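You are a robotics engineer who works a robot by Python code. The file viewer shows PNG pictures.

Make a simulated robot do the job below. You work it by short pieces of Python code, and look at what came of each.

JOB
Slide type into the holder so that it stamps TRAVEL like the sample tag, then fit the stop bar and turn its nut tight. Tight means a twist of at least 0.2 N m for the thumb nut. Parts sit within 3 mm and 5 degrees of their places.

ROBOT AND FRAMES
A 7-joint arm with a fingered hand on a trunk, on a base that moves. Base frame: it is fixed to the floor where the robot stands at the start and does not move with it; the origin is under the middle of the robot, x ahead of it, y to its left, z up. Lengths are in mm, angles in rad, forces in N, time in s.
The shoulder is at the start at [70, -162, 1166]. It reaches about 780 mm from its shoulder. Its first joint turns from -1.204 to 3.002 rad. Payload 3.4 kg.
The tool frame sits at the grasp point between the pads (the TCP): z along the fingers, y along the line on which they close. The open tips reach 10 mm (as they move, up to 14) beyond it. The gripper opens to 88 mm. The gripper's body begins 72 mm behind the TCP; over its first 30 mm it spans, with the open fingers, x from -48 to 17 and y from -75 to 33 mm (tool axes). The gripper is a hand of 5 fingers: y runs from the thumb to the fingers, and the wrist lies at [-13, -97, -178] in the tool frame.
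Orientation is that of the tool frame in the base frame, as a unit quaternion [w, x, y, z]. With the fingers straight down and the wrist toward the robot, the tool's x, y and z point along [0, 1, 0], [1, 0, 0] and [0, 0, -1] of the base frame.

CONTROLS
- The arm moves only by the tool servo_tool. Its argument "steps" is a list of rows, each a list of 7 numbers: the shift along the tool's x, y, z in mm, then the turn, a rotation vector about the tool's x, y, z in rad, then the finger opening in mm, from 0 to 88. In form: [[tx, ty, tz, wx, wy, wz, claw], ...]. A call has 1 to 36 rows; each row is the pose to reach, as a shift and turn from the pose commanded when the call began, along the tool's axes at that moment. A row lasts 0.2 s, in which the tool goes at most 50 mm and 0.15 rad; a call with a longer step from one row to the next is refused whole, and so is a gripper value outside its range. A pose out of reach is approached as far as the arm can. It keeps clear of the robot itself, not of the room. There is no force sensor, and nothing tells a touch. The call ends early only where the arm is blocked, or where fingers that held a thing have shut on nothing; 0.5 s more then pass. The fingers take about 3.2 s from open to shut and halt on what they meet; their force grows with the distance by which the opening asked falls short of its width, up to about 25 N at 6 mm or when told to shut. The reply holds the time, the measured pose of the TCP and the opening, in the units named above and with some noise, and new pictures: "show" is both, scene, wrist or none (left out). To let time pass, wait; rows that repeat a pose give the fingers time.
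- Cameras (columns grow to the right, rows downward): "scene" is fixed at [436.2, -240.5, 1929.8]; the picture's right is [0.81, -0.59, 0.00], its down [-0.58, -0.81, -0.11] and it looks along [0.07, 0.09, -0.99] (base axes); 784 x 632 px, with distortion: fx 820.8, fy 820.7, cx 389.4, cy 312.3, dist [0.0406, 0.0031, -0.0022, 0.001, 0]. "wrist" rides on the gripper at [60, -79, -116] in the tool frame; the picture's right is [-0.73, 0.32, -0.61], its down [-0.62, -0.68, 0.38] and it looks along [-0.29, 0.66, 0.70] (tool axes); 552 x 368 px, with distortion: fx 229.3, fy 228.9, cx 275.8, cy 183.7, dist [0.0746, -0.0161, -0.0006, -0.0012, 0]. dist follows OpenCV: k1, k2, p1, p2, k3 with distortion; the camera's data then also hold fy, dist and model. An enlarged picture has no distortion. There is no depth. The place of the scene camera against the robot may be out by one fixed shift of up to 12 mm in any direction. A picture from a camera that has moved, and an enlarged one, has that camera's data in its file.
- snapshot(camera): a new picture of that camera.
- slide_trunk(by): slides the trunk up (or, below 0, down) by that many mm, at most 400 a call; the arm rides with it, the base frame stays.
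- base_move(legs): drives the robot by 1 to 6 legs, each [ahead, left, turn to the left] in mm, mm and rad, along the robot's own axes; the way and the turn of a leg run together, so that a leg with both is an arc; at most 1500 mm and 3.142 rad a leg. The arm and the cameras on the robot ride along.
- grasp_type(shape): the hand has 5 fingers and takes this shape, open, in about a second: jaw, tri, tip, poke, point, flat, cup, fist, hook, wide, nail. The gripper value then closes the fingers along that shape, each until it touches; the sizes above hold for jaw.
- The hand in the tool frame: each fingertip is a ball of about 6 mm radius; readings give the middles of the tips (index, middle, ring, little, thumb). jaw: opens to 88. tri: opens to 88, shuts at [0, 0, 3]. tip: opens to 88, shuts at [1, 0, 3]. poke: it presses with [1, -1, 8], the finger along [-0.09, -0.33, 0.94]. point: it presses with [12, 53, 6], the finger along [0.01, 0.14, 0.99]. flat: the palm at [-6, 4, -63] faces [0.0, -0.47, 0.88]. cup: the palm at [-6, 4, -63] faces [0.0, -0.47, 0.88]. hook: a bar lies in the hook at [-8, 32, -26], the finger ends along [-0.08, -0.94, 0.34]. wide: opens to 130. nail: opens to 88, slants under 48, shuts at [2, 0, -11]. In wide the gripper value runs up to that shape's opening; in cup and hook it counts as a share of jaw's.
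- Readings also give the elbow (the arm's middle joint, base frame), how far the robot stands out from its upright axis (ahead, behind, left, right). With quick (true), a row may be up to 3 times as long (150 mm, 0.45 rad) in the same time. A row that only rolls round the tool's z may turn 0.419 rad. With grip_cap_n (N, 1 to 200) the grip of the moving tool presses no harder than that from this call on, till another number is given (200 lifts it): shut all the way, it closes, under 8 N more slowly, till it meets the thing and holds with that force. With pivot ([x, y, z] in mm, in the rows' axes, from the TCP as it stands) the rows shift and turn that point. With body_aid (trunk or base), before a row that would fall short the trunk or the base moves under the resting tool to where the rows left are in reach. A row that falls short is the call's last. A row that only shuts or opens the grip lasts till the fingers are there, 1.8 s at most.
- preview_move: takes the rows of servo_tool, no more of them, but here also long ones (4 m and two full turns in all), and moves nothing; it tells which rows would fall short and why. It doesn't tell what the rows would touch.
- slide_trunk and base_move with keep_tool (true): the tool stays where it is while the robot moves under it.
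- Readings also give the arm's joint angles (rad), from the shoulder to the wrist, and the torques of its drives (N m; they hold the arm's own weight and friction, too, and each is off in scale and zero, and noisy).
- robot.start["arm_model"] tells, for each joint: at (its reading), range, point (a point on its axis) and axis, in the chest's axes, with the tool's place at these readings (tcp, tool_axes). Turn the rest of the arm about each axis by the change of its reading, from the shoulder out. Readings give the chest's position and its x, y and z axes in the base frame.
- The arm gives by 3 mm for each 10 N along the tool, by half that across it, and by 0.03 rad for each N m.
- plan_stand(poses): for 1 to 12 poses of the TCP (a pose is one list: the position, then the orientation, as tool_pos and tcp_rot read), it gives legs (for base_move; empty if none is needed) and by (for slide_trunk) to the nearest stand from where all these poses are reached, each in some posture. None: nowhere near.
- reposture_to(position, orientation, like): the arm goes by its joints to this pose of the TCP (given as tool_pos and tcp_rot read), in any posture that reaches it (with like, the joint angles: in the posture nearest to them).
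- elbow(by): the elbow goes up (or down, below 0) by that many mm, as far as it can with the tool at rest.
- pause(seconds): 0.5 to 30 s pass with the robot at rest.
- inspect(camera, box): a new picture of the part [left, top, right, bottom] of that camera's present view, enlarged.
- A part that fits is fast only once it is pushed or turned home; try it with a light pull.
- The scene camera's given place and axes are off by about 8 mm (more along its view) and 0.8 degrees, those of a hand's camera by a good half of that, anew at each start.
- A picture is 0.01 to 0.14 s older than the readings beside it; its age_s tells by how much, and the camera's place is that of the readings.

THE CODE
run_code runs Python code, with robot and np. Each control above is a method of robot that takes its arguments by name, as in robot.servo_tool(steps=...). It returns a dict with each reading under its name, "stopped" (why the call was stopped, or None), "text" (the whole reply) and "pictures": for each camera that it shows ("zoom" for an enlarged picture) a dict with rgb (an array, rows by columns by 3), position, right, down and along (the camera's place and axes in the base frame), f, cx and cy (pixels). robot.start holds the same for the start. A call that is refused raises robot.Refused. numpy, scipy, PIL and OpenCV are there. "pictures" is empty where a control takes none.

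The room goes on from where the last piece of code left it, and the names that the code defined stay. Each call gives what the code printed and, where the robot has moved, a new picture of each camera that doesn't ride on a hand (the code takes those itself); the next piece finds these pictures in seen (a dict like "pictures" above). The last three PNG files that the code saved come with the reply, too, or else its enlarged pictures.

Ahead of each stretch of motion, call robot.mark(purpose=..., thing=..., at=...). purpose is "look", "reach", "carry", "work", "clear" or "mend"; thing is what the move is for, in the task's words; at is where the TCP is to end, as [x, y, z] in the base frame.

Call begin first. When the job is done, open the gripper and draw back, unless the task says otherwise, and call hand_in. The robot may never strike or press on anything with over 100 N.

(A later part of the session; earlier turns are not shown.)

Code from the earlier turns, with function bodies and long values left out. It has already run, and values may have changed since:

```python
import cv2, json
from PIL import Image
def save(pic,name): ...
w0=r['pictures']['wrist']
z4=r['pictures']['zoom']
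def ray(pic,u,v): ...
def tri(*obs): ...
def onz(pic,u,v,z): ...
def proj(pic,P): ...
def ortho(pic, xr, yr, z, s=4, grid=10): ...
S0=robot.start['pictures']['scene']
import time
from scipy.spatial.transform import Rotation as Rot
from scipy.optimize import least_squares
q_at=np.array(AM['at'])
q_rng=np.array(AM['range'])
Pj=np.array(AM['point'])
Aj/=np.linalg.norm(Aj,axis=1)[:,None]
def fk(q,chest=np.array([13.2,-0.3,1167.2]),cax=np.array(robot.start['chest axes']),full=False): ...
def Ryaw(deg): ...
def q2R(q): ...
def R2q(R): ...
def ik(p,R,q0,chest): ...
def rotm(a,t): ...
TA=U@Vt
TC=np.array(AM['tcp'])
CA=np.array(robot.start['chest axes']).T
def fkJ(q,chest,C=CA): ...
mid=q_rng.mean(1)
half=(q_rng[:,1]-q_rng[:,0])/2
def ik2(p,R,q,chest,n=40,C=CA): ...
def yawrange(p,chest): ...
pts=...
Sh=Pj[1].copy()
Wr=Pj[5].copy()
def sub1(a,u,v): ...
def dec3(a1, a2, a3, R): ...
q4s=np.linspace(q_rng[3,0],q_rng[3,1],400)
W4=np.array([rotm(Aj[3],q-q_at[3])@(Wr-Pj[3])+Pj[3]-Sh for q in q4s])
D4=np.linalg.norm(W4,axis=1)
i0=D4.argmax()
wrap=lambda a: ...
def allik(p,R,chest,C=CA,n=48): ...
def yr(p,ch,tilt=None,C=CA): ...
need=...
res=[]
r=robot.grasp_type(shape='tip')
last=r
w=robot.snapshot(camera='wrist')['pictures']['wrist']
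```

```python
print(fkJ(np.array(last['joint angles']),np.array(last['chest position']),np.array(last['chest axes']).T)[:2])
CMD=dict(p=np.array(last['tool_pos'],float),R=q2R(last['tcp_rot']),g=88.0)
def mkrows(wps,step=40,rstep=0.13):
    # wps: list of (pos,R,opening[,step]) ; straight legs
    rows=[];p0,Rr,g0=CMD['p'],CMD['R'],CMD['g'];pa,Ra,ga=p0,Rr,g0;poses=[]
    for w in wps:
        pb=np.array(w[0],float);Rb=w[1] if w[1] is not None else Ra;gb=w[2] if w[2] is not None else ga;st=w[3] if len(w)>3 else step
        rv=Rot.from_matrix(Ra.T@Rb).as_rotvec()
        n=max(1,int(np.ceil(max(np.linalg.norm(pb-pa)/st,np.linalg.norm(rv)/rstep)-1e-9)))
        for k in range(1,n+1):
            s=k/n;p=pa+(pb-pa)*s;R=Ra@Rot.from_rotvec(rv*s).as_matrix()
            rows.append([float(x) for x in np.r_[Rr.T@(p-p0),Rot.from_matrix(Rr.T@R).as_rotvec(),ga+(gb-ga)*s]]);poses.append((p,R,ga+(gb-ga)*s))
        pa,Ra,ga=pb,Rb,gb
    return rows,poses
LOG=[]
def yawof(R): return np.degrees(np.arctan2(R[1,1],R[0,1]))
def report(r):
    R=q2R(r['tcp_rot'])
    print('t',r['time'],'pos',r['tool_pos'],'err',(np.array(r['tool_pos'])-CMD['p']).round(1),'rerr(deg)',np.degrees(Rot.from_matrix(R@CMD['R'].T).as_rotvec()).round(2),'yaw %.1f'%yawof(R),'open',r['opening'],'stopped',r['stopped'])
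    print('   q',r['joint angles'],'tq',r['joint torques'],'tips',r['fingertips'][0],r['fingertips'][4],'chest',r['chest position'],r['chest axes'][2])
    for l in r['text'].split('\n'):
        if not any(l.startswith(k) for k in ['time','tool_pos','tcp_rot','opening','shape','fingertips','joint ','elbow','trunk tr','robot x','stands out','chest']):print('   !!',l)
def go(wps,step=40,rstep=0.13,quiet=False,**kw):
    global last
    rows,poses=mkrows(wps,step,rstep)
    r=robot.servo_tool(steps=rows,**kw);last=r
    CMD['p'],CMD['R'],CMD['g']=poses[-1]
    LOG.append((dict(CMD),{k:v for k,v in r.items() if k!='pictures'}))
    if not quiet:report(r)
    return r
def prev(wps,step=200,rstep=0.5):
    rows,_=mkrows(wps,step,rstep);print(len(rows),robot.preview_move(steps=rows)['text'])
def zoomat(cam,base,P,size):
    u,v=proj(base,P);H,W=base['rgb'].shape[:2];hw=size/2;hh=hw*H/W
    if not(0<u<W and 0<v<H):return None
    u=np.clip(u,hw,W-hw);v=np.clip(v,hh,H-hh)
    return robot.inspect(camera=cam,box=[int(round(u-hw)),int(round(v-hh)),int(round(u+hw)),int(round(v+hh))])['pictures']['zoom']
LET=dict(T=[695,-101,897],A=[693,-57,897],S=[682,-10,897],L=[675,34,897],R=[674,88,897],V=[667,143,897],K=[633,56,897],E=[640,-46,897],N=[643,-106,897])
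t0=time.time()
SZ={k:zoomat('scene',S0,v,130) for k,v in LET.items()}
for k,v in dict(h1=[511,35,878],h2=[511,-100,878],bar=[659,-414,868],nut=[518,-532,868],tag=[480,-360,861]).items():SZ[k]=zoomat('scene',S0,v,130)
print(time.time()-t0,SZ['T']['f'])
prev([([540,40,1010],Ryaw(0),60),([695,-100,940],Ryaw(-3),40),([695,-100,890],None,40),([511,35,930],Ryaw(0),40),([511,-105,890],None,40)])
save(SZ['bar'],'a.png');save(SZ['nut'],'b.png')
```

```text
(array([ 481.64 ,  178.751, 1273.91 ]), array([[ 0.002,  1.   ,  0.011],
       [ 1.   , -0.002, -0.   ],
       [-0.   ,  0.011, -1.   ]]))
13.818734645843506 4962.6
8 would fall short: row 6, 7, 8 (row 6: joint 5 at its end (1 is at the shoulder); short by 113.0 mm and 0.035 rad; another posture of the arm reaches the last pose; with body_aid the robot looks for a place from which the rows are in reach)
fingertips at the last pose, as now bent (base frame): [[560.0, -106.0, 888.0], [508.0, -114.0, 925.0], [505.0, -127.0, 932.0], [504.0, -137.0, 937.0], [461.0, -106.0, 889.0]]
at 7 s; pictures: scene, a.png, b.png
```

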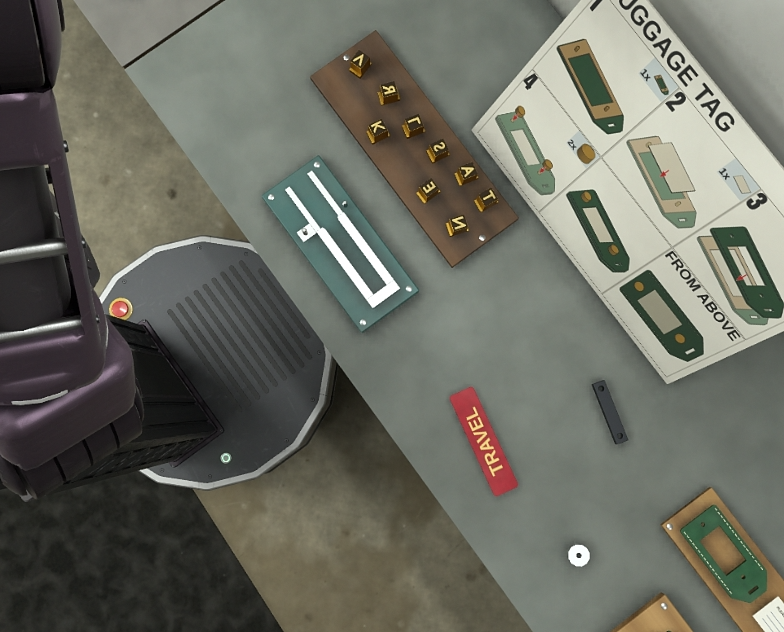

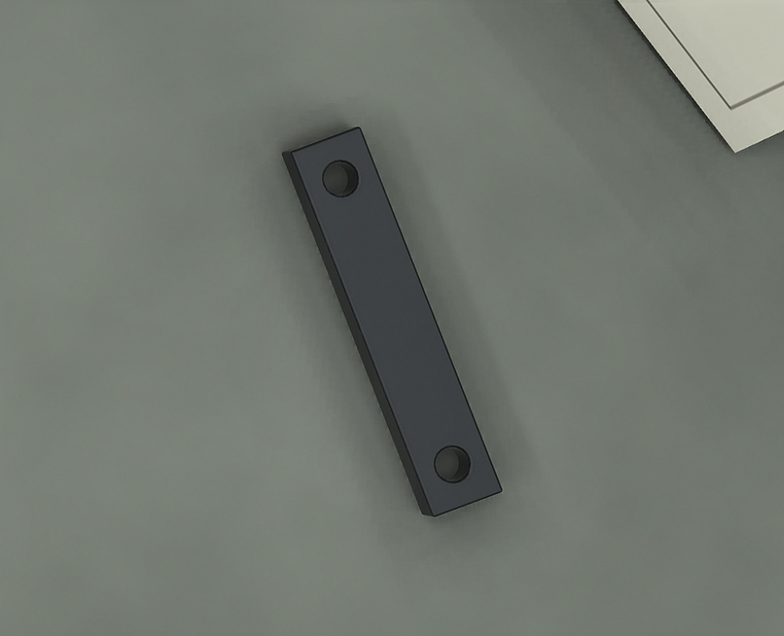

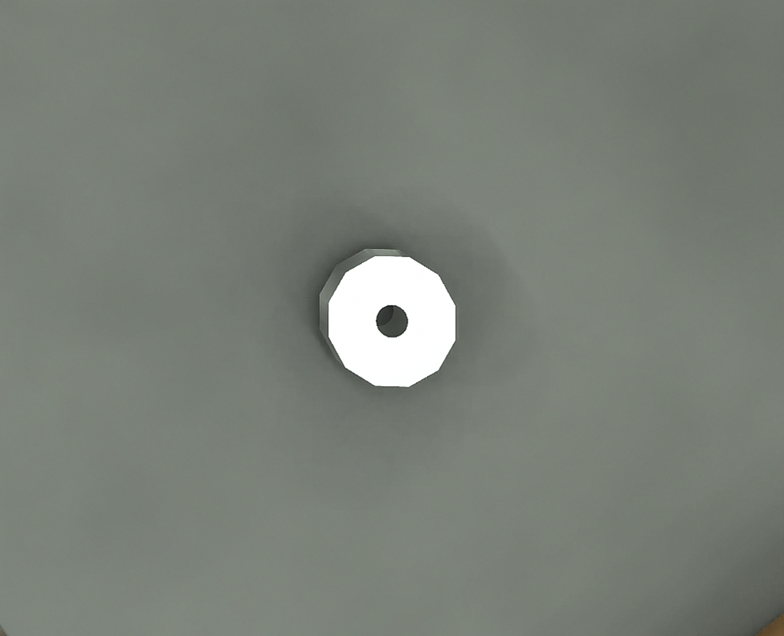

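```python
CH=np.array(last['chest position'])+[8,0,0];CC=np.array(last['chest axes']).T
def show(p,y,ch=None,n=36):
    o=allik(p,Ryaw(y),CH if ch is None else ch,C=CC,n=n);print(p,y)
    for m,q,e in sorted(o,key=lambda x:(np.sign(x[1][5]),x[2][1])):
        if m>0.03: print('    %.2f'%m,q.round(2),e.round())
for p,y in [([695,-100,890],-3),([674,88,890],-22),([511,35,930],0),([511,-105,890],0),([511,35,930],90),([511,35,930],180)]:show(p,y,n=24)
```

```text
[695, -100, 890] -3
    0.55 [ 0.81  0.65 -1.53  1.46  0.26 -0.87  1.4 ] [ 443. -277. 1197.]
    0.60 [ 1.01  0.63 -1.86  1.46  0.28 -0.82  1.64] [ 472. -273. 1229.]
    0.50 [ 0.62  0.62 -1.21  1.46  0.23 -0.91  1.16] [ 415. -270. 1164.]
    0.40 [ 1.18  0.56 -2.16  1.46  0.29 -0.76  1.89] [ 499. -257. 1260.]
    0.46 [ 0.45  0.54 -0.91  1.46  0.18 -0.95  0.94] [ 388. -252. 1135.]
    0.13 [ 1.32  0.45 -2.43  1.46  0.27 -0.71  2.16] [ 522. -232. 1287.]
    0.43 [ 0.32  0.42 -0.64  1.46  0.13 -0.98  0.71] [ 366. -224. 1110.]
    0.42 [ 0.24  0.28 -0.41  1.46  0.07 -1.    0.49] [ 349. -188. 1091.]
    0.41 [ 0.19  0.13 -0.19  1.46  0.   -1.    0.27] [ 338. -148. 1080.]
    0.37 [ 0.17 -0.03  0.02  1.46 -0.06 -1.    0.04] [ 335. -104. 1077.]
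    0.21 [ 0.19 -0.19  0.23  1.46 -0.12 -0.98 -0.18] [ 339.  -61. 1083.]
    0.06 [ 0.25 -0.34  0.45  1.46 -0.17 -0.96 -0.41] [ 351.  -21. 1097.]
[674, 88, 890] -22
    0.07 [ 0.83  0.08 -1.61  1.2   0.24 -1.35  1.81] [ 481. -109. 1168.]
    0.04 [ 0.69  0.07 -1.37  1.2   0.06 -1.37  1.65] [ 455. -106. 1143.]
    0.12 [ 0.96  0.06 -1.84  1.2   0.41 -1.3   1.97] [ 502. -104. 1195.]
    0.05 [ 0.57  0.03 -1.14  1.2  -0.11 -1.37  1.49] [ 429.  -96. 1122.]
    0.19 [ 1.09  0.01 -2.07  1.2   0.57 -1.22  2.12] [ 520.  -91. 1223.]
    0.08 [ 0.45 -0.04 -0.92  1.2  -0.29 -1.34  1.33] [ 402.  -77. 1107.]
    0.27 [ 1.2  -0.07 -2.29  1.2   0.73 -1.13  2.25] [ 531.  -70. 1250.]
    0.14 [ 0.35 -0.14 -0.71  1.2  -0.46 -1.28  1.18] [ 378.  -53. 1099.]
    0.06 [ 1.29 -0.17 -2.5   1.2   0.87 -1.01  2.38] [ 535.  -44. 1274.]
    0.15 [ 0.27 -0.25 -0.5   1.2  -0.62 -1.2   1.03] [ 357.  -24. 1098.]
    0.12 [ 0.96  0.06 -1.84  1.2  -2.73  1.3  -1.17] [ 502. -104. 1195.]
    0.19 [ 1.09  0.01 -2.07  1.2  -2.57  1.22 -1.03] [ 520.  -91. 1223.]
    0.27 [ 1.2  -0.07 -2.29  1.2  -2.42  1.13 -0.89] [ 531.  -70. 1250.]
    0.14 [ 0.35 -0.14 -0.71  1.2   2.69  1.28 -1.96] [ 378.  -53. 1099.]
    0.06 [ 1.29 -0.17 -2.5   1.2  -2.27  1.01 -0.76] [ 535.  -44. 1274.]
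    0.15 [ 0.27 -0.25 -0.5   1.2   2.52  1.2  -2.11] [ 357.  -24. 1098.]
[511, 35, 930] 0
    0.09 [-0.2   0.16 -0.68  2.07 -0.41 -1.32  0.69] [ 214. -143. 1069.]
    0.19 [-0.32 -0.02 -0.51  2.07 -0.44 -1.23  0.46] [ 181.  -94. 1073.]
    0.20 [-0.4  -0.2  -0.36  2.07 -0.46 -1.12  0.23] [ 160.  -40. 1088.]
    0.09 [-0.2   0.16 -0.68  2.07  2.74  1.32 -2.45] [ 214. -143. 1069.]
    0.16 [-0.32 -0.02 -0.51  2.07  2.7   1.23 -2.68] [ 181.  -94. 1073.]
    0.09 [-0.4  -0.2  -0.36  2.07  2.68  1.12 -2.92] [ 160.  -40. 1088.]
[511, -105, 890] 0
    0.27 [ 0.59  0.91 -1.72  2.04 -0.17 -1.14  1.73] [ 366. -340. 1199.]
    0.31 [ 0.26  0.9  -1.29  2.04 -0.17 -1.1   1.47] [ 315. -338. 1171.]
    0.23 [ 0.9   0.84 -2.11  2.04 -0.16 -1.18  1.99] [ 417. -327. 1226.]
    0.35 [-0.02  0.81 -0.92  2.04 -0.15 -1.07  1.21] [ 265. -320. 1145.]
    0.13 [ 1.12  0.71 -2.43  2.04 -0.14 -1.22  2.24] [ 463. -300. 1250.]
    0.38 [-0.21  0.66 -0.63  2.04 -0.13 -1.03  0.93] [ 222. -288. 1121.]
    0.04 [ 2.93  2.48  2.51  2.04 -0.13 -1.03  0.93] [ 222. -288. 1121.]
    0.41 [-0.33  0.48 -0.4   2.04 -0.09 -1.01  0.66] [ 187. -245. 1102.]
    0.42 [-0.4   0.28 -0.21  2.04 -0.05 -0.99  0.37] [ 163. -193. 1088.]
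    0.43 [-0.42  0.08 -0.05  2.04  0.   -0.98  0.09] [ 152. -135. 1082.]
    0.27 [-0.42 -0.13  0.12  2.04  0.05 -0.99 -0.2 ] [ 155.  -77. 1082.]
    0.07 [-0.37 -0.33  0.29  2.04  0.09 -1.01 -0.48] [ 171.  -21. 1090.]
[511, 35, 930] 90
    0.64 [ 0.84  0.7  -1.64  1.87  1.12 -0.65 -0.42] [ 440. -291. 1206.]
    0.57 [ 0.59  0.68 -1.31  1.87  1.09 -0.85 -0.57] [ 401. -286. 1167.]
    0.59 [ 1.08  0.66 -1.97  1.87  1.09 -0.44 -0.23] [ 476. -281. 1245.]
    0.37 [ 0.37  0.6  -1.    1.87  1.04 -1.05 -0.71] [ 363. -268. 1132.]
    0.30 [ 1.28  0.55 -2.26  1.87  0.87 -0.25  0.14] [ 509. -257. 1283.]
    0.18 [ 0.19  0.48 -0.73  1.87  0.96 -1.23 -0.84] [ 329. -238. 1102.]
    0.06 [ 1.43  0.41 -2.51  1.87 -0.05 -0.15  1.22] [ 534. -222. 1316.]
    0.28 [ 0.84  0.7  -1.64  1.87 -2.02  0.65  2.72] [ 440. -291. 1206.]
    0.43 [ 0.59  0.68 -1.31  1.87 -2.05  0.85  2.57] [ 401. -286. 1167.]
    0.09 [ 1.08  0.66 -1.97  1.87 -2.06  0.44  2.91] [ 476. -281. 1245.]
    0.37 [ 0.37  0.6  -1.    1.87 -2.1   1.05  2.44] [ 363. -268. 1132.]
    0.18 [ 0.19  0.48 -0.73  1.87 -2.18  1.24  2.3 ] [ 329. -238. 1102.]
[511, 35, 930] 180
    0.13 [ 1.18  0.23 -1.99  1.39  1.9  -1.28 -2.08] [ 530. -159. 1250.]
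    0.30 [ 1.31  0.15 -2.23  1.39  2.12 -1.12 -2.17] [ 545. -138. 1282.]
    0.12 [ 1.42  0.05 -2.45  1.39  2.37 -0.97 -2.3 ] [ 554. -110. 1311.]
    0.13 [ 1.18  0.23 -1.99  1.39 -1.25  1.28  1.06] [ 530. -159. 1250.]
    0.30 [ 1.31  0.15 -2.23  1.39 -1.03  1.12  0.98] [ 545. -138. 1282.]
    0.12 [ 1.42  0.05 -2.45  1.39 -0.77  0.97  0.85] [ 554. -110. 1311.]
at 7 s; pictures: none, as the robot has not moved
```

```python
def RR(yaw,roll=0,pitch=0): return Ryaw(yaw)@Rot.from_euler('y',roll,degrees=True).as_matrix()@Rot.from_euler('x',pitch,degrees=True).as_matrix()
print(RR(0,15)[:,2])
def mA(p,R,ch):
    o=[x for x in allik(p,R,ch,C=CC,n=48) if x[1][5]<0 and x[1][0]<2 and (x[2][1]<ch[1]-200 or x[2][0]>ch[0]+200)]
    return o[0][0] if o else -1
need=dict(T=[695,-100,890,-3],R=[674,88,890,-22],Rup=[674,88,935,-22],V=[666,142,890,17],L=[673,35,890,-12],ld=[511,30,890,0],ldup=[511,30,920,0],end=[511,-105,890,0],ld180=[511,30,890,180],ld180up=[511,30,920,180],e180=[511,-50,890,180],bar=[659,-414,866,-16],barp=[510,2,880,90],nut=[518,-532,866,-45],st0=[477,2,885,0],st30=[477,2,885,30],st200=[477,2,885,200])
print(list(need))
for d in [(0,0,0),(0,0,30),(0,0,60),(0,60,30)]:
    for roll in (-10,0,10,20):
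        print(d,roll,np.round([mA(p[:3],RR(p[3],roll),CH+d) for p in need.values()],2))
```

```text
[ 0.     0.259 -0.966]
['T', 'R', 'Rup', 'V', 'L', 'ld', 'ldup', 'end', 'ld180', 'ld180up', 'e180', 'bar', 'barp', 'nut', 'st0', 'st30', 'st200']
(0, 0, 0) -10 [ 0.45  0.21  0.18  0.38  0.26 -1.   -1.    0.36  0.36  0.34  0.34  0.96  0.71  0.94  0.12  0.45  0.27]
(0, 0, 0) 0 [0.6  0.27 0.22 0.5  0.34 0.19 0.09 0.43 0.29 0.3  0.27 0.87 0.8  0.99 0.32 0.48 0.22]
(0, 0, 0) 10 [0.79 0.33 0.26 0.59 0.43 0.39 0.27 0.5  0.22 0.23 0.24 0.7  0.81 0.89 0.47 0.51 0.19]
(0, 0, 0) 20 [0.98 0.39 0.31 0.64 0.56 0.55 0.43 0.56 0.12 0.13 0.13 0.33 0.68 0.72 0.5  0.58 0.11]
(0, 0, 30) -10 [ 0.5   0.21  0.21  0.39  0.29  0.1  -1.    0.46  0.36  0.36  0.32  0.76  0.83  0.86  0.22  0.56  0.26]
(0, 0, 30) 0 [0.66 0.3  0.26 0.47 0.38 0.3  0.19 0.54 0.26 0.29 0.29 0.64 0.86 0.8  0.42 0.58 0.23]
(0, 0, 30) 10 [0.85 0.36 0.3  0.54 0.49 0.5  0.39 0.62 0.19 0.22 0.23 0.31 0.83 0.67 0.58 0.64 0.2 ]
(0, 0, 30) 20 [ 1.05  0.44  0.36  0.59  0.62  0.65  0.55  0.68  0.07  0.12  0.16 -1.    0.71  0.35  0.63  0.71  0.1 ]
(0, 0, 60) -10 [0.57 0.2  0.21 0.32 0.34 0.16 0.1  0.54 0.32 0.36 0.34 0.43 0.97 0.61 0.32 0.65 0.31]
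(0, 0, 60) 0 [ 0.74  0.33  0.28  0.41  0.43  0.41  0.3   0.64  0.28  0.26  0.3  -1.    0.92  0.51  0.48  0.69  0.26]
(0, 0, 60) 10 [ 0.93  0.42  0.35  0.48  0.55  0.58  0.5   0.75  0.19  0.19  0.22 -1.    0.81 -1.    0.66  0.77  0.19]
(0, 0, 60) 20 [ 1.    0.53  0.42  0.52  0.72  0.74  0.65  0.82  0.03  0.07  0.12 -1.    0.68 -1.    0.76  0.85  0.1 ]
(0, 60, 30) -10 [ 0.6   0.25  0.19  0.47  0.3   0.3   0.19  0.54  0.34  0.36  0.32 -1.    0.84 -1.    0.38  0.56  0.29]
(0, 60, 30) 0 [ 0.78  0.31  0.26  0.62  0.4   0.43  0.32  0.62  0.28  0.28  0.28 -1.    0.89 -1.    0.55  0.58  0.23]
(0, 60, 30) 10 [ 0.97  0.38  0.33  0.72  0.54  0.57  0.46  0.67  0.23  0.24  0.21 -1.    0.79 -1.    0.57  0.64  0.19]
(0, 60, 30) 20 [ 1.15  0.52  0.4   0.76  0.71  0.66  0.53  0.75  0.15  0.13  0.18 -1.    0.66 -1.    0.62  0.73  0.14]
at 7 s; pictures: none, as the robot has not moved
```

```python
def bestA(p,R,ch=None):
    ch=CH if ch is None else ch
    o=[x for x in allik(p,R,ch,C=CC,n=72) if x[1][5]<0 and x[1][0]<2 and (x[2][1]<ch[1]-200 or x[2][0]>ch[0]+200)]
    return o[0] if o else None
P1=[540,10,1020];R1=RR(35,10)
b=bestA(P1,R1);print(b)
qa=np.array(last['joint angles'])
for s in np.linspace(0,1,11):
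    p,R,_,P=fkJ(qa+(b[1]-qa)*s,CH,CC);print(p.round(),R[:,2].round(2),P[3].round(),P[5].round())
VIEWS=[]
def capture(name,targets,size=92):
    base=robot.snapshot(camera='wrist')['pictures']['wrist'];zs={}
    for k,P in targets.items():
        z=zoomat('wrist',base,P,size)
        if z is not None: zs[k]=z
    V=dict(name=name,base=base,z=zs,p=np.array(last['tool_pos']),R=q2R(last['tcp_rot']),cmd=dict(CMD),tips=np.array(last['fingertips']),chest=last['chest axes']);VIEWS.append(V);return V
V0=capture('v0',dict(h1=[511,35,878],h2=[511,-100,878],V=LET['V'],L=LET['L'],bar=[659,-414,868]))
save(V0['z']['h1'],'a.png');save(V0['z']['bar'],'b.png')
```

```text
(np.float64(0.25923796772688545), array([ 1.469,  0.726, -2.27 ,  2.254,  0.212, -0.75 ,  1.652]), array([ 492.538, -302.066, 1334.721]))
[ 490.  179. 1274.] [ 0.01 -0.   -1.  ] [ 383.  -17. 1639.] [ 391.  166. 1451.]
[ 466.  191. 1257.] [-0.25  0.33 -0.91] [ 419.  -46. 1627.] [ 418.  148. 1450.]
[ 452.  207. 1255.] [-0.32  0.65 -0.69] [ 453.  -76. 1607.] [ 445.  128. 1442.]
[ 454.  220. 1259.] [-0.2   0.87 -0.45] [ 482. -106. 1582.] [ 471.  106. 1426.]
[ 473.  225. 1261.] [ 0.06  0.95 -0.3 ] [ 505. -136. 1551.] [ 493.   82. 1403.]
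[ 503.  218. 1253.] [ 0.34  0.89 -0.3 ] [ 522. -165. 1515.] [ 511.   56. 1375.]
[ 535.  198. 1229.] [ 0.54  0.72 -0.44] [ 531. -195. 1478.] [ 522.   29. 1341.]
[ 562.  165. 1190.] [ 0.57  0.5  -0.65] [ 533. -223. 1439.] [ 525.    2. 1305.]
[ 575.  122. 1139.] [ 0.43  0.31 -0.85] [ 527. -251. 1401.] [ 520.  -26. 1267.]
[ 569.   69. 1079.] [ 0.18  0.18 -0.97] [ 513. -277. 1366.] [ 507.  -54. 1229.]
[ 540.   10. 1020.] [-0.1   0.14 -0.98] [ 493. -302. 1335.] [ 485.  -81. 1193.]
at 7 s; pictures: a.png, b.png
```

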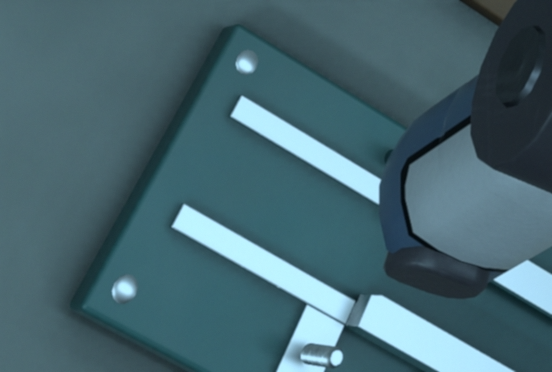

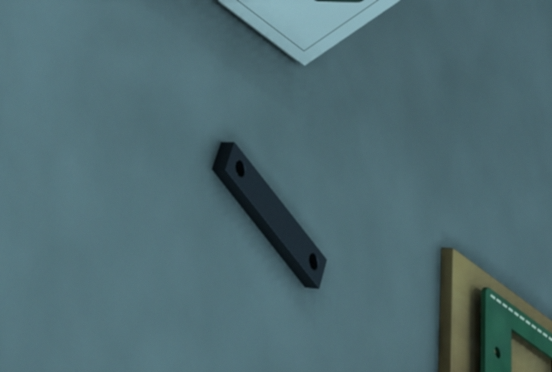

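```python
b0=V0['base'];Rt=V0['R']
Rc0=Rt.T@np.array([b0['right'],b0['down'],b0['along']]).T;tc0=Rt.T@(b0['position']-V0['p']);print(Rc0,tc0)
def fakecam(p,R):
    M=R@Rc0;d=dict(b0);d.update(position=np.array(p)+R@tc0,right=M[:,0],down=M[:,1],along=M[:,2]);return d
KP=dict(r1=[542,68,873],r2=[469,68,873],r3=[544,-135,873],r4=[470,-135,873],st=[477,2,897],pin=[540,2,889],**LET)
ims=[]
for p,R in [([530,20,1040],RR(35,10)),([520,-20,1010],RR(30,10)),([560,-40,990],RR(20,10)),([620,-70,960],RR(10,10)),([690,-100,935],RR(-3,10)),([511,30,915],RR(0,10))]:
    c=fakecam(p,R);im=np.ascontiguousarray(b0['rgb']).copy()
    for k,P in KP.items():
        if (np.array(P)-c['position'])@c['along']<20:continue
        u,v=proj(c,P);
        if abs(u)<2000 and abs(v)<2000:cv2.circle(im,(int(u),int(v)),2,(255,0,0),-1);cv2.putText(im,k,(int(u)+3,int(v)),0,0.4,(255,0,0),1)
    ims.append(im);print(mA(p,R,CH))
Image.fromarray(np.vstack([np.hstack(ims[i:i+2]) for i in(0,2,4)])).save('a.png')
```

```text
[[-0.726 -0.623 -0.291]
 [ 0.323 -0.682  0.656]
 [-0.608  0.382  0.696]] [  58.082  -77.265 -117.8  ]
0.18307097503361458
0.19222344526811996
0.32754410949909296
0.5768663943345007
0.7075203388904434
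0.293853730918753
at 7 s; pictures: a.png
```

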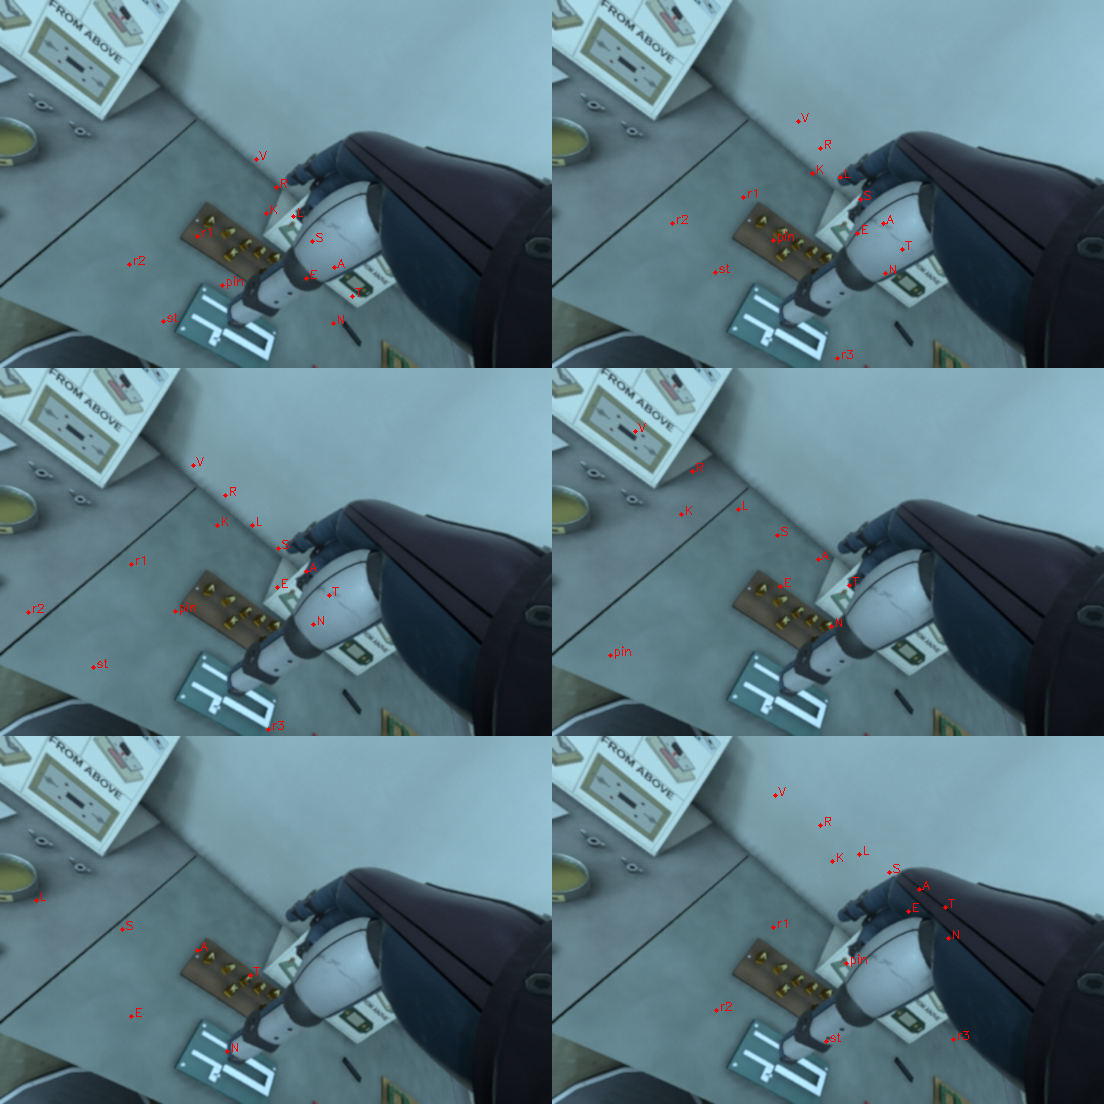

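```python
P1=[525,-5,1015];R1=RR(35,10);b=bestA(P1,R1);print(b)
robot.mark(purpose='reach',thing='type T',at=P1)
last=robot.reposture_to(position=P1,orientation=R2q(R1),like=[float(x) for x in b[1]])
CMD.update(p=np.array(P1,float),R=R1);report(last)
HT=dict(r1=[535,62,875],r2=[480,62,875],st=[485,0,880],pin=[533,0,880],end=[515,-120,878])
V1=capture('v1',dict(**HT,V=LET['V'],R=[655,75,897],L=LET['L']))
save(V1['base'],'a.png')
def tile(V,name,keys=None):
    ims=[V['z'][k]['rgb'][:368] for k in (keys or V['z']) if k in V['z']]
    ims=[np.pad(i,((0,368-i.shape[0]),(0,552-i.shape[1]),(0,0))) for i in ims]
    if len(ims)%2:ims.append(ims[0]*0)
    print([k for k in (keys or V['z']) if k in V['z']]);Image.fromarray(np.vstack([np.hstack(ims[i:i+2]) for i in range(0,len(ims),2)])).save(name)
tile(V1,'b.png')
```

```text
(np.float64(0.21922956330023524), array([ 1.484,  0.761, -2.346,  2.294,  0.115, -0.75 ,  1.712]), array([ 485.24 , -311.584, 1337.362]))
t 10.3 pos [524.6, -5.0, 1015.7] err [-0.4  0.   0.7] rerr(deg) [ 0.07 -0.08  0.11] yaw 35.1 open 87.9 stopped None
   q [1.415, 0.801, -2.258, 2.311, 0.15, -0.785, 1.616] tq [9.25, 0.19, 2.93, 2.29, -0.28, 0.25, -0.07] tips [-0.1, 49.2, 2.0] [-0.5, -49.5, 1.8] chest [187.2, 46.8, 1377.5] [0.0005, -0.0016, 1.0]
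['r1', 'r2', 'st', 'pin', 'V', 'R', 'L']
at 10 s; pictures: scene, a.png, b.png
```

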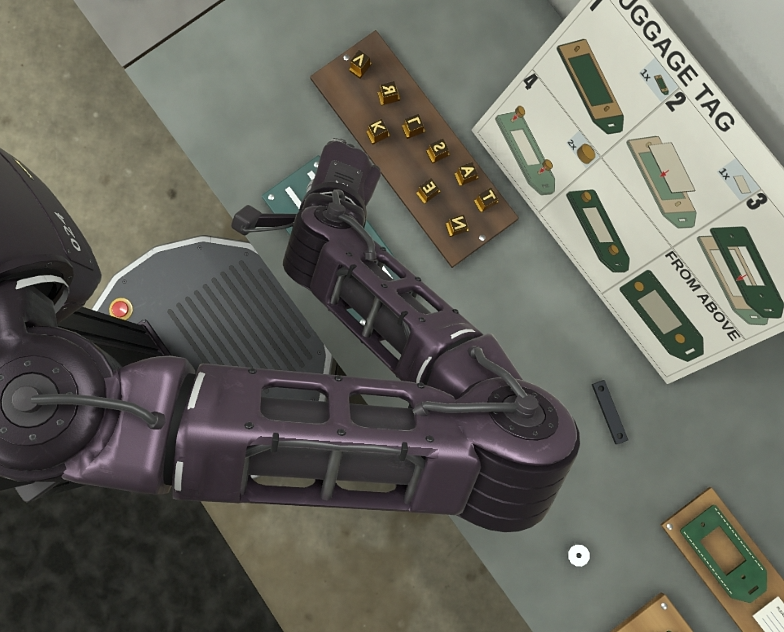

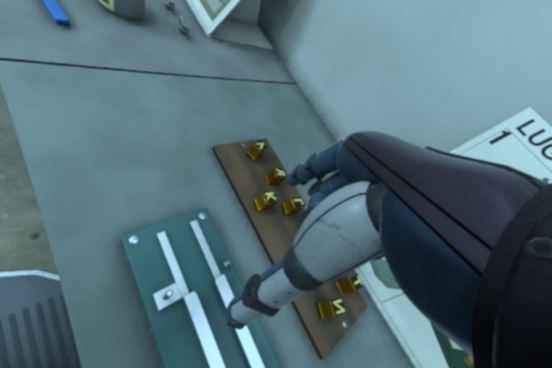

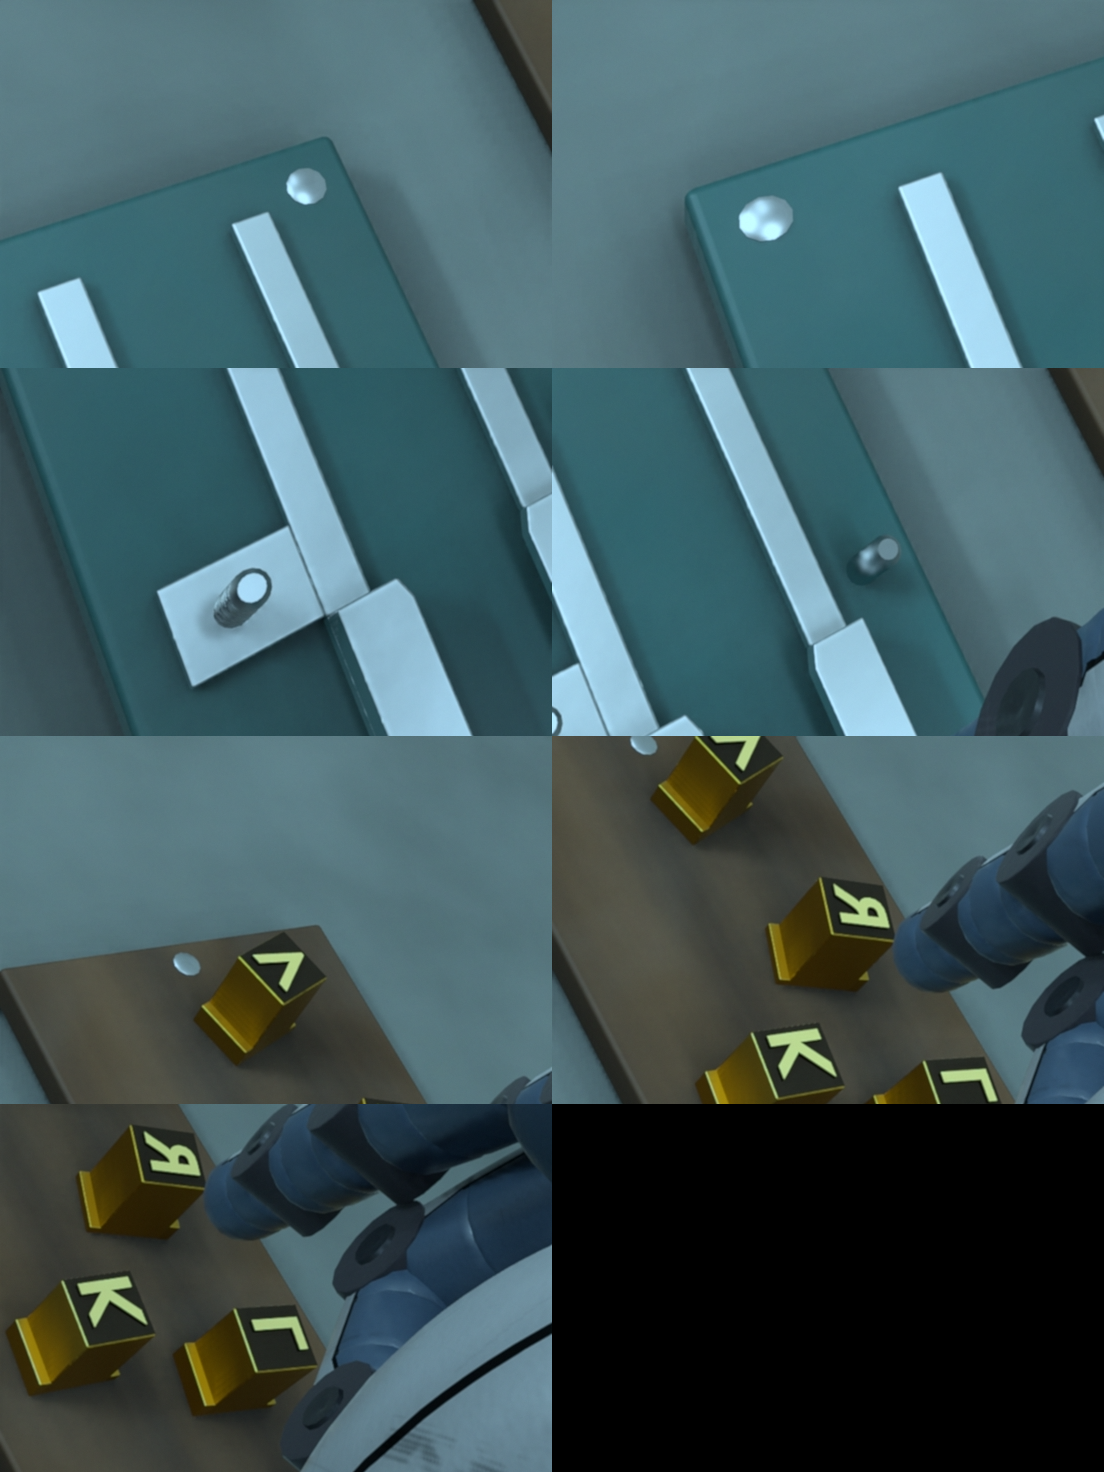

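```python
V1['z']['N']=zoomat('wrist',V1['base'],[660,-106,890],92)
V1['z']['th']=zoomat('wrist',V1['base'],V1['p']+V1['R']@V1['tips'][4],92)
V1['z']['ix']=zoomat('wrist',V1['base'],V1['p']+V1['R']@V1['tips'][0],92)
prev([([600,-50,965],RR(15,10),60),([693,-100,935],RR(-3,10),40),([693,-100,890],None,40),([693,-100,935],None,40),([511,30,930],RR(0,10),40),([511,30,890],None,40),([511,-105,890],None,40),([511,-105,920],None,40),([674,88,930],RR(-22,10),40),([674,88,890],None,40)])
robot.mark(purpose='reach',thing='type T',at=[600,-50,965])
go([([600,-50,965],RR(15,10),62)],step=25)
V2=capture('v2',dict(**HT,**LET,th=np.array(last['tool_pos'])+q2R(last['tcp_rot'])@last['fingertips'][4],ix=np.array(last['tool_pos'])+q2R(last['tcp_rot'])@last['fingertips'][0]))
save(V2['base'],'a.png');tile(V2,'b.png',['r1','st','pin','E','th','ix'])
```

```text
12 every row is in reach
fingertips at the last pose, as now bent (base frame): [[720.0, 70.0, 888.0], [666.0, 76.0, 927.0], [658.0, 64.0, 932.0], [653.0, 54.0, 936.0], [628.0, 107.0, 889.0]]
t 11.8 pos [600.3, -49.9, 965.5] err [0.3 0.1 0.5] rerr(deg) [ 0.2   0.28 -0.13] yaw 14.9 open 71.5 stopped None
   q [1.234, 0.834, -2.091, 2.026, 0.154, -0.771, 1.745] tq [9.3, 1.36, 3.46, 2.28, -0.35, 0.07, -0.02] tips [0.1, 37.3, 4.7] [-0.7, -36.3, 3.0] chest [187.0, 44.9, 1376.1] [0.0008, -0.0017, 1.0]
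   !! joints allow a turn about the tool's z of: [1.745, -5.76]
['r1', 'st', 'pin', 'E', 'th', 'ix']
at 12 s; pictures: scene, a.png, b.png
```

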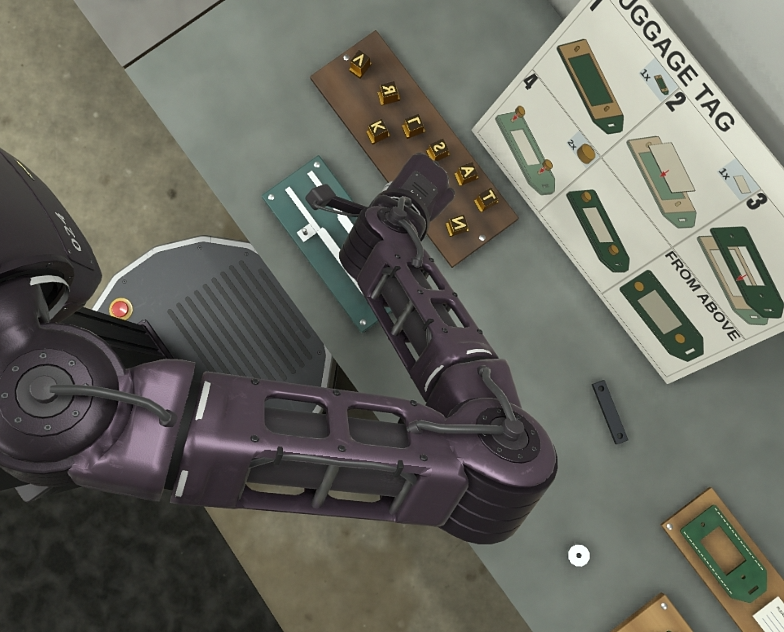

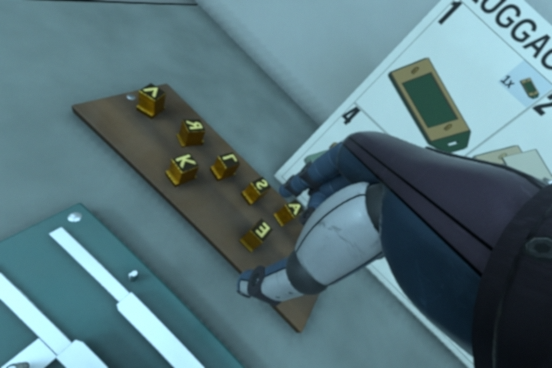

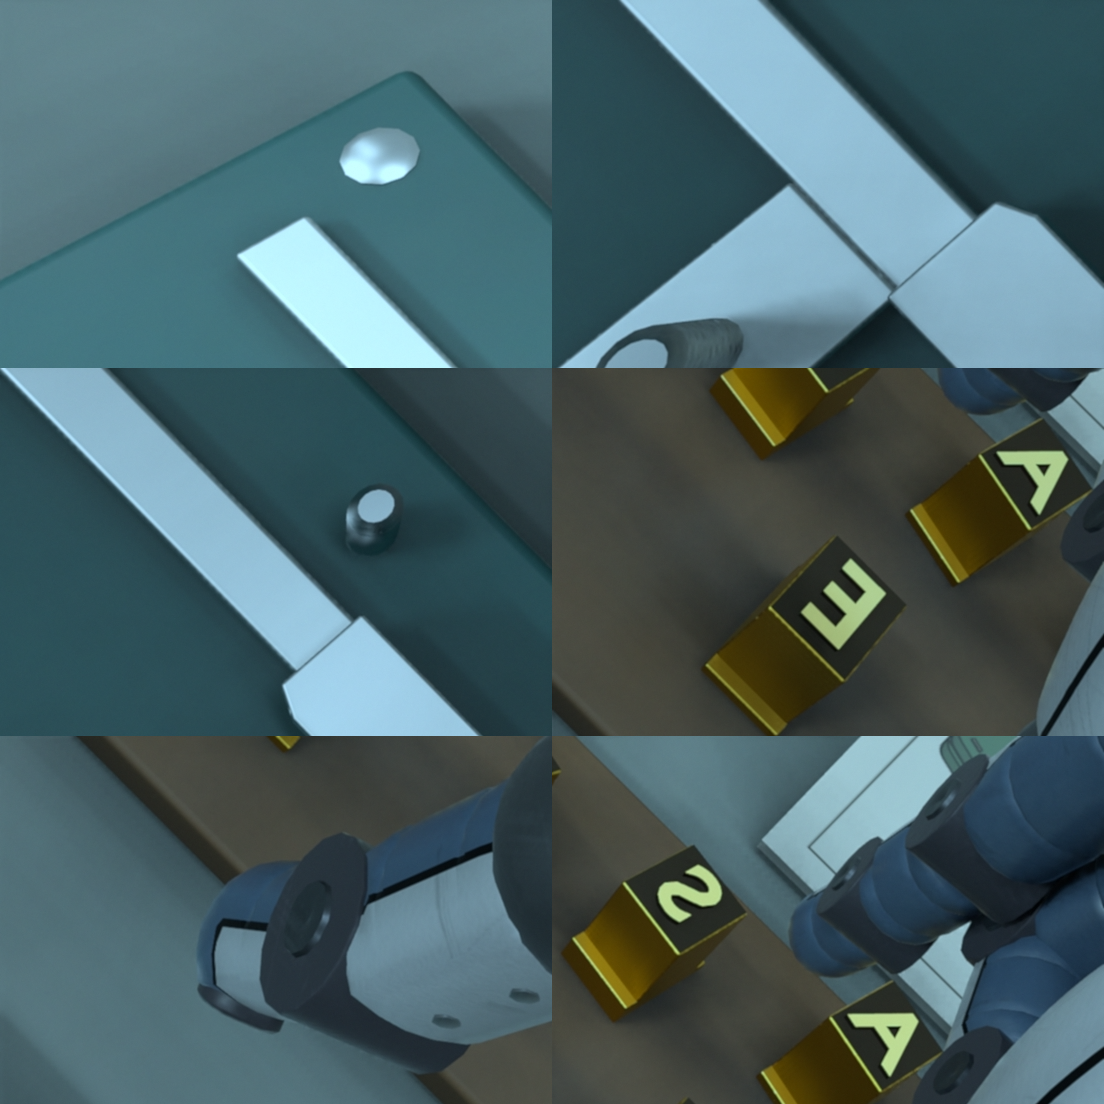

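```python
from scipy import ndimage as ndi
def campose(pic):
    M=np.array([pic['right'],pic['down'],pic['along']]).T;U,_,Vt=np.linalg.svd(M);return np.array(pic['position'],float),U@Vt
def nrm(pic,u,v): return np.array([(u-pic['cx'])/pic['f'],(v-pic['cy'])/pic['f']])
def letter(pic,P,s=10,w=22,dbg=None):
    im=ortho(pic,(P[0]-w,P[0]+w),(P[1]-w,P[1]+w),P[2],s=s,grid=0).astype(float)
    g=im[...,1];m=(g>135)&(g-im[...,2]>28)&(im[...,2]>70)
    m2=ndi.binary_opening(m,np.ones((9,9)));lab,n=ndi.label(m2);best=None
    for i in range(1,n+1):
        mm=ndi.binary_dilation(lab==i,np.ones((9,9)))&m;a=mm.sum()/s/s
        if a<35 or a>130:continue
        rr,cc=np.nonzero(mm);c=np.array([P[0]+w-(rr.mean()+.5)/s,P[1]+w-(cc.mean()+.5)/s,P[2]])
        d=np.linalg.norm(c-P)
        if best is None or d<best[0]:best=(d,c,a)
    if best is None:return None
    return nrm(pic,*proj(pic,best[1])),best[1],best[2]
OBS={}  # (view,pt)->(normalized xy, sigma)
CAMS={'scene':campose(S0),'v0':campose(V0['base']),'v1':campose(V1['base']),'v2':campose(V2['base'])}
AREA={}
for k,P in LET.items():
    o=letter(SZ[k],np.array(P,float));OBS['scene',k]=(o[0],1/SZ[k]['f']);AREA[k]=o[2];print(k,o[1],round(o[2],1))
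def addletters(V,keys):
    for k,zk in keys.items():
        o=letter(V['z'][zk],np.array(LET[k],float))
        print(V['name'],k,None if o is None else (o[1],round(o[2]/AREA[k],2)))
        if o is not None:OBS[V['name'],k]=(o[0],1/V['z'][zk]['f'])
addletters(V0,dict(V='V',R='V',L='L',K='L',S='L'))
addletters(V1,dict(V='V',R='R',L='L',K='L',N='N'))
addletters(V2,{k:k for k in 'VRLKSEA'})
def add(view,pic,**pts):
    for k,uv in pts.items():OBS[view,k]=(nrm(pic,*uv),1.5/pic['f'])
add('scene',z4,r1=(340,28),r2=(49,235),gfo=(309,67),gfi=(280,87),gni=(166,168),gno=(137,188),st=(257.5,444),pin=(517.5,269.5),pa=(210,461),pb=(255,521),pc=(292,403),lno=(337,458),lni=(377,428),lfo=(511,332),lfi=(472,359))
add('v0',V0['z']['h1'],r1=(246,62),r2=(124,290),gfo=(241,96),gfi=(231,117),gni=(183,205),gno=(172,227),st=(336,358),lni=(370,295))
add('v1',V1['z']['r1'],r1=(306,186),gfo=(269,212),gfi=(233,225))
add('v1',V1['z']['r2'],r2=(214,218),gno=(347,187),gni=(389,173))
add('v1',V1['z']['st'],st=(252,217),pa=(158,224),pb=(193,318),pc=(289,158),lno=(335,245),lni=(398,211))
add('v1',V1['z']['pin'],pin=(336,181),lfo=(310,251),lfi=(262,278))
add('v2',V2['z']['r1'],r1=(380,156),gfo=(306,217),gfi=(238,256))
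add('v2',V2['z']['st'],pc=(238,184),lno=(338,298),lni=(445,203))
add('v2',V2['z']['pin'],pin=(376,138),lfo=(361,249),lfi=(283,317))
SAMEZ=[list(LET),['gfo','gfi','gni','gno'],['lno','lni','lfo','lfi'],['pa','pb','pc'],['r1','r2']]
TOOLOBS=[] # (normalized xy, tool point, sigma mm)
SIG={}
def BA(verbose=True,sp=0.4,sr=0.12):
    global SOL,MOUNT,PTS
    views=list(CAMS);cnt={}
    for v,k in OBS:cnt[k]=cnt.get(k,0)+1
    names=[k for k in cnt if cnt[k]>1];X0=[]
    for k in names:
        A=np.zeros((3,3));b=np.zeros(3)
        for v in views:
            if (v,k) in OBS:
                d=CAMS[v][1]@np.r_[OBS[v,k][0],1];d/=np.linalg.norm(d);M=np.eye(3)-np.outer(d,d);A+=M;b+=M@CAMS[v][0]
        X0.append(np.linalg.solve(A,b))
    nv=len(views)
    def unpack(x):
        mt,mr=x[:3],Rot.from_rotvec(x[3:6]).as_matrix();C={}
        for i,v in enumerate(views):
            e=x[6+6*i:12+6*i];p,R=CAMS[v];E=Rot.from_rotvec(e[3:]).as_matrix()
            if v=='scene':C[v]=(p+e[:3],E@R)
            else:
                Rt=R@Rc0.T;pt=p-Rt@tc0;Rt=E@Rt;pt=pt+e[:3]
                C[v]=(pt+Rt@(tc0+mt),Rt@mr@Rc0)
        return mt,mr,C,dict(zip(names,x[6+6*nv:].reshape(-1,3)))
    keys=[k for k in OBS if k[1] in names and k[0] in views]
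    def f(x):
        mt,mr,C,X=unpack(x);r=[]
        for v,k in keys:
            c=C[v][1].T@(X[k]-C[v][0]);r+=list((c[:2]/c[2]-OBS[v,k][0])/OBS[v,k][1])
        for n,P,s in TOOLOBS:
            c=(mr@Rc0).T@(P-tc0-mt);r+=list((c[:2]-n*c[2])/s)
        r+=list(x[:3]/3)+list(x[3:6]/0.008)
        for i,v in enumerate(views):
            e=x[6+6*i:12+6*i];a,b=(10,0.8) if v=='scene' else SIG.get(v,(sp,sr))
            r+=list(e[:3]/a)+list(e[3:]/np.radians(b))
        for g in SAMEZ:
            z=np.array([X[k][2] for k in g if k in X]);r+=list((z-z.mean())/0.2)
        return np.array(r)
    s=least_squares(f,np.r_[np.zeros(6+6*nv),np.ravel(X0)],x_scale='jac',loss='soft_l1',f_scale=2)
    mt,mr,SOL,PTS=unpack(s.x);MOUNT=(mt,mr)
    if verbose:
        sd=np.sqrt(np.diag(np.linalg.inv(s.jac.T@s.jac)))
        print('cost',s.cost,len(s.fun),'mount',mt,np.degrees(s.x[3:6]),'sd',sd[:3],np.degrees(sd[3:6]))
        for i,v in enumerate(views):print(v,s.x[6+6*i:9+6*i],np.degrees(s.x[9+6*i:12+6*i]))
        for i,k in enumerate(names):print(k,PTS[k].round(1),sd[6+6*nv+3*i:9+6*nv+3*i].round(1),end='; ')
        rr=s.fun[:2*len(keys)].reshape(-1,2);print('\nbig',[(k,x.round(1)) for k,x in zip(keys,rr) if np.abs(x).max()>2])
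        print('tool',s.fun[2*len(keys):2*len(keys)+2*len(TOOLOBS)])
U,_,Vt=np.linalg.svd(Rc0);Rc0=U@Vt
SIG['v0']=(2,0.3)
BA()
```

```text
T [ 696.423 -100.644  897.   ] 64.6
A [692.92  -57.318 897.   ] 86.5
S [682.02  -10.565 897.   ] 71.8
L [677.068  36.334 897.   ] 56.3
R [674.231  88.813 897.   ] 94.6
V [666.482 144.772 897.   ] 70.5
K [633.31   58.819 897.   ] 92.7
E [639.95  -46.546 897.   ] 85.4
N [ 643.396 -105.701  897.   ] 110.8
v0 V (array([663.029, 136.113, 897.   ]), np.float64(1.11))
v0 R (array([669.9  ,  80.933, 897.   ]), np.float64(1.11))
v0 L (array([672.048,  29.124, 897.   ]), np.float64(1.11))
v0 K (array([629.33 ,  51.757, 897.   ]), np.float64(1.1))
v0 S (array([676.267, -17.104, 897.   ]), np.float64(1.11))
v1 V (array([660.875, 129.418, 897.   ]), np.float64(0.99))
v1 R (array([667.985,  75.789, 897.   ]), np.float64(1.0))
v1 L (array([670.487,  25.398, 897.   ]), np.float64(0.98))
v1 K (array([628.723,  47.485, 897.   ]), np.float64(0.97))
v1 N (array([ 637.333, -111.211,  897.   ]), np.float64(0.95))
v2 V (array([663.077, 128.07 , 897.   ]), np.float64(0.93))
v2 R (array([669.976,  74.736, 897.   ]), np.float64(0.94))
v2 L (array([672.332,  24.738, 897.   ]), np.float64(0.95))
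v2 K (array([630.897,  46.777, 897.   ]), np.float64(0.95))
v2 S (array([676.659, -20.037, 897.   ]), np.float64(0.98))
v2 E (array([636.326, -54.006, 897.   ]), np.float64(0.94))
v2 A (array([686.645, -64.859, 897.   ]), np.float64(0.95))
cost 6.856950915962415 195 mount [ 1.37  -0.804 -0.345] [-0.353  0.111 -0.294] sd [1.679 1.743 2.821] [0.214 0.15  0.335]
scene [ 0.987 -1.3   -3.022] [-0.205  0.055 -0.498]
v0 [ 0.286  0.689 -0.899] [0.038 0.007 0.076]
v1 [-0.019 -0.032  0.142] [ 0.023 -0.075 -0.02 ]
v2 [ 0.006  0.007 -0.101] [0.008 0.05  0.021]
A [695.6 -63.8 888.7] [2.  2.  3.1]; S [685.  -16.8 888.7] [2.1 2.  3.2]; L [680.4  30.3 888.7] [2.3 2.  3.2]; R [677.9  83.  888.7] [2.5 2.1 3.1]; V [670.6 139.2 888.7] [2.7 2.2 3.1]; K [636.7  53.2 888.7] [2.2 1.9 3.1]; E [642.5 -52.6 888.7] [1.9 1.8 3.1]; N [ 645.4 -112.   888.7] [1.8 1.8 3.1]; r1 [545.9  65.3 864.4] [2.2 1.8 3.1]; r2 [471.6  65.5 864.4] [2.1 1.8 3.1]; gfo [535.6  61.8 867.1] [2.2 1.8 3.1]; gfi [528.2  61.8 867.1] [2.2 1.8 3.1]; gni [499.2  61.9 867.1] [2.1 1.8 3.1]; gno [492.   62.  867.1] [2.1 1.8 3.1]; st [479.7  -1.2 888.5] [1.9 1.6 3.2]; pin [543.8  -1.5 880.1] [1.9 1.7 3.3]; pa [470.7   6.3 867.5] [1.9 1.7 3.2]; pb [470.7  -9.2 867.4] [1.9 1.6 3.2]; pc [491.4   6.3 867.4] [1.9 1.7 3.2]; lno [491.6 -10.2 875.4] [1.9 1.6 3.1]; lni [501.6 -10.2 875.5] [1.9 1.6 3.1]; lfo [535.5 -10.2 875.5] [1.9 1.6 3.1]; lfi [525.8 -10.2 875.5] [1.9 1.6 3.1]; 
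big []
tool []
at 12 s; pictures: none, as the robot has not moved
```

```python
def fix(pic,view=None):
    d=dict(pic)
    if view is not None: p,R=SOL[view]
    else:
        p,R=campose(pic);Rt=R@Rc0.T;p=p+Rt@MOUNT[0];R=Rt@MOUNT[1]@Rc0
    d.update(position=p,right=R[:,0],down=R[:,1],along=R[:,2]);return d
def toolcam(pic):
    d=dict(pic);R=MOUNT[1]@Rc0;d.update(position=tc0+MOUNT[0],right=R[:,0],down=R[:,1],along=R[:,2]);return d
def ball(im,c,P,r=6,col=(255,0,0),sc=1):
    d=np.array(P)-c['position'];d/=np.linalg.norm(d);a=np.cross(d,[0,0,1]);a/=np.linalg.norm(a);b=np.cross(d,a)
    for t in np.linspace(0,2*np.pi,36):
        u,v=proj(c,P+r*(a*np.cos(t)+b*np.sin(t)));cv2.circle(im,(int(round((u+.5)*sc-.5)),int(round((v+.5)*sc-.5))),1,col,-1)
    u,v=proj(c,P);cv2.circle(im,(int(u*sc),int(v*sc)),2,col,-1)
r=robot.pause(seconds=0.5);report(r);V2['tips']=np.array(r['fingertips'])
ims=[]
for V in (V1,V2):
    for k,i in(('th',4),('ix',0)):
        im=np.ascontiguousarray(V['z'][k]['rgb']).copy();ball(im,toolcam(V['z'][k]),V['tips'][i]);ball(im,toolcam(V['z'][k]),V['tips'][1],col=(0,255,0));ims.append(im[:368])
Image.fromarray(np.vstack([np.hstack(ims[i:i+2]) for i in(0,2)])).save('a.png')
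```

```text
t 12.9 pos [599.8, -49.9, 965.7] err [-0.2  0.1  0.7] rerr(deg) [ 0.22  0.12 -0.14] yaw 14.9 open 47.4 stopped None
   q [1.232, 0.834, -2.091, 2.028, 0.15, -0.773, 1.747] tq [10.05, 1.25, 3.34, 2.14, -0.28, 0.13, -0.06] tips [0.8, 29.2, 4.2] [0.5, -28.7, 3.1] chest [186.7, 44.9, 1376.1] [0.0006, -0.0017, 1.0]
at 13 s; pictures: scene, a.png
```

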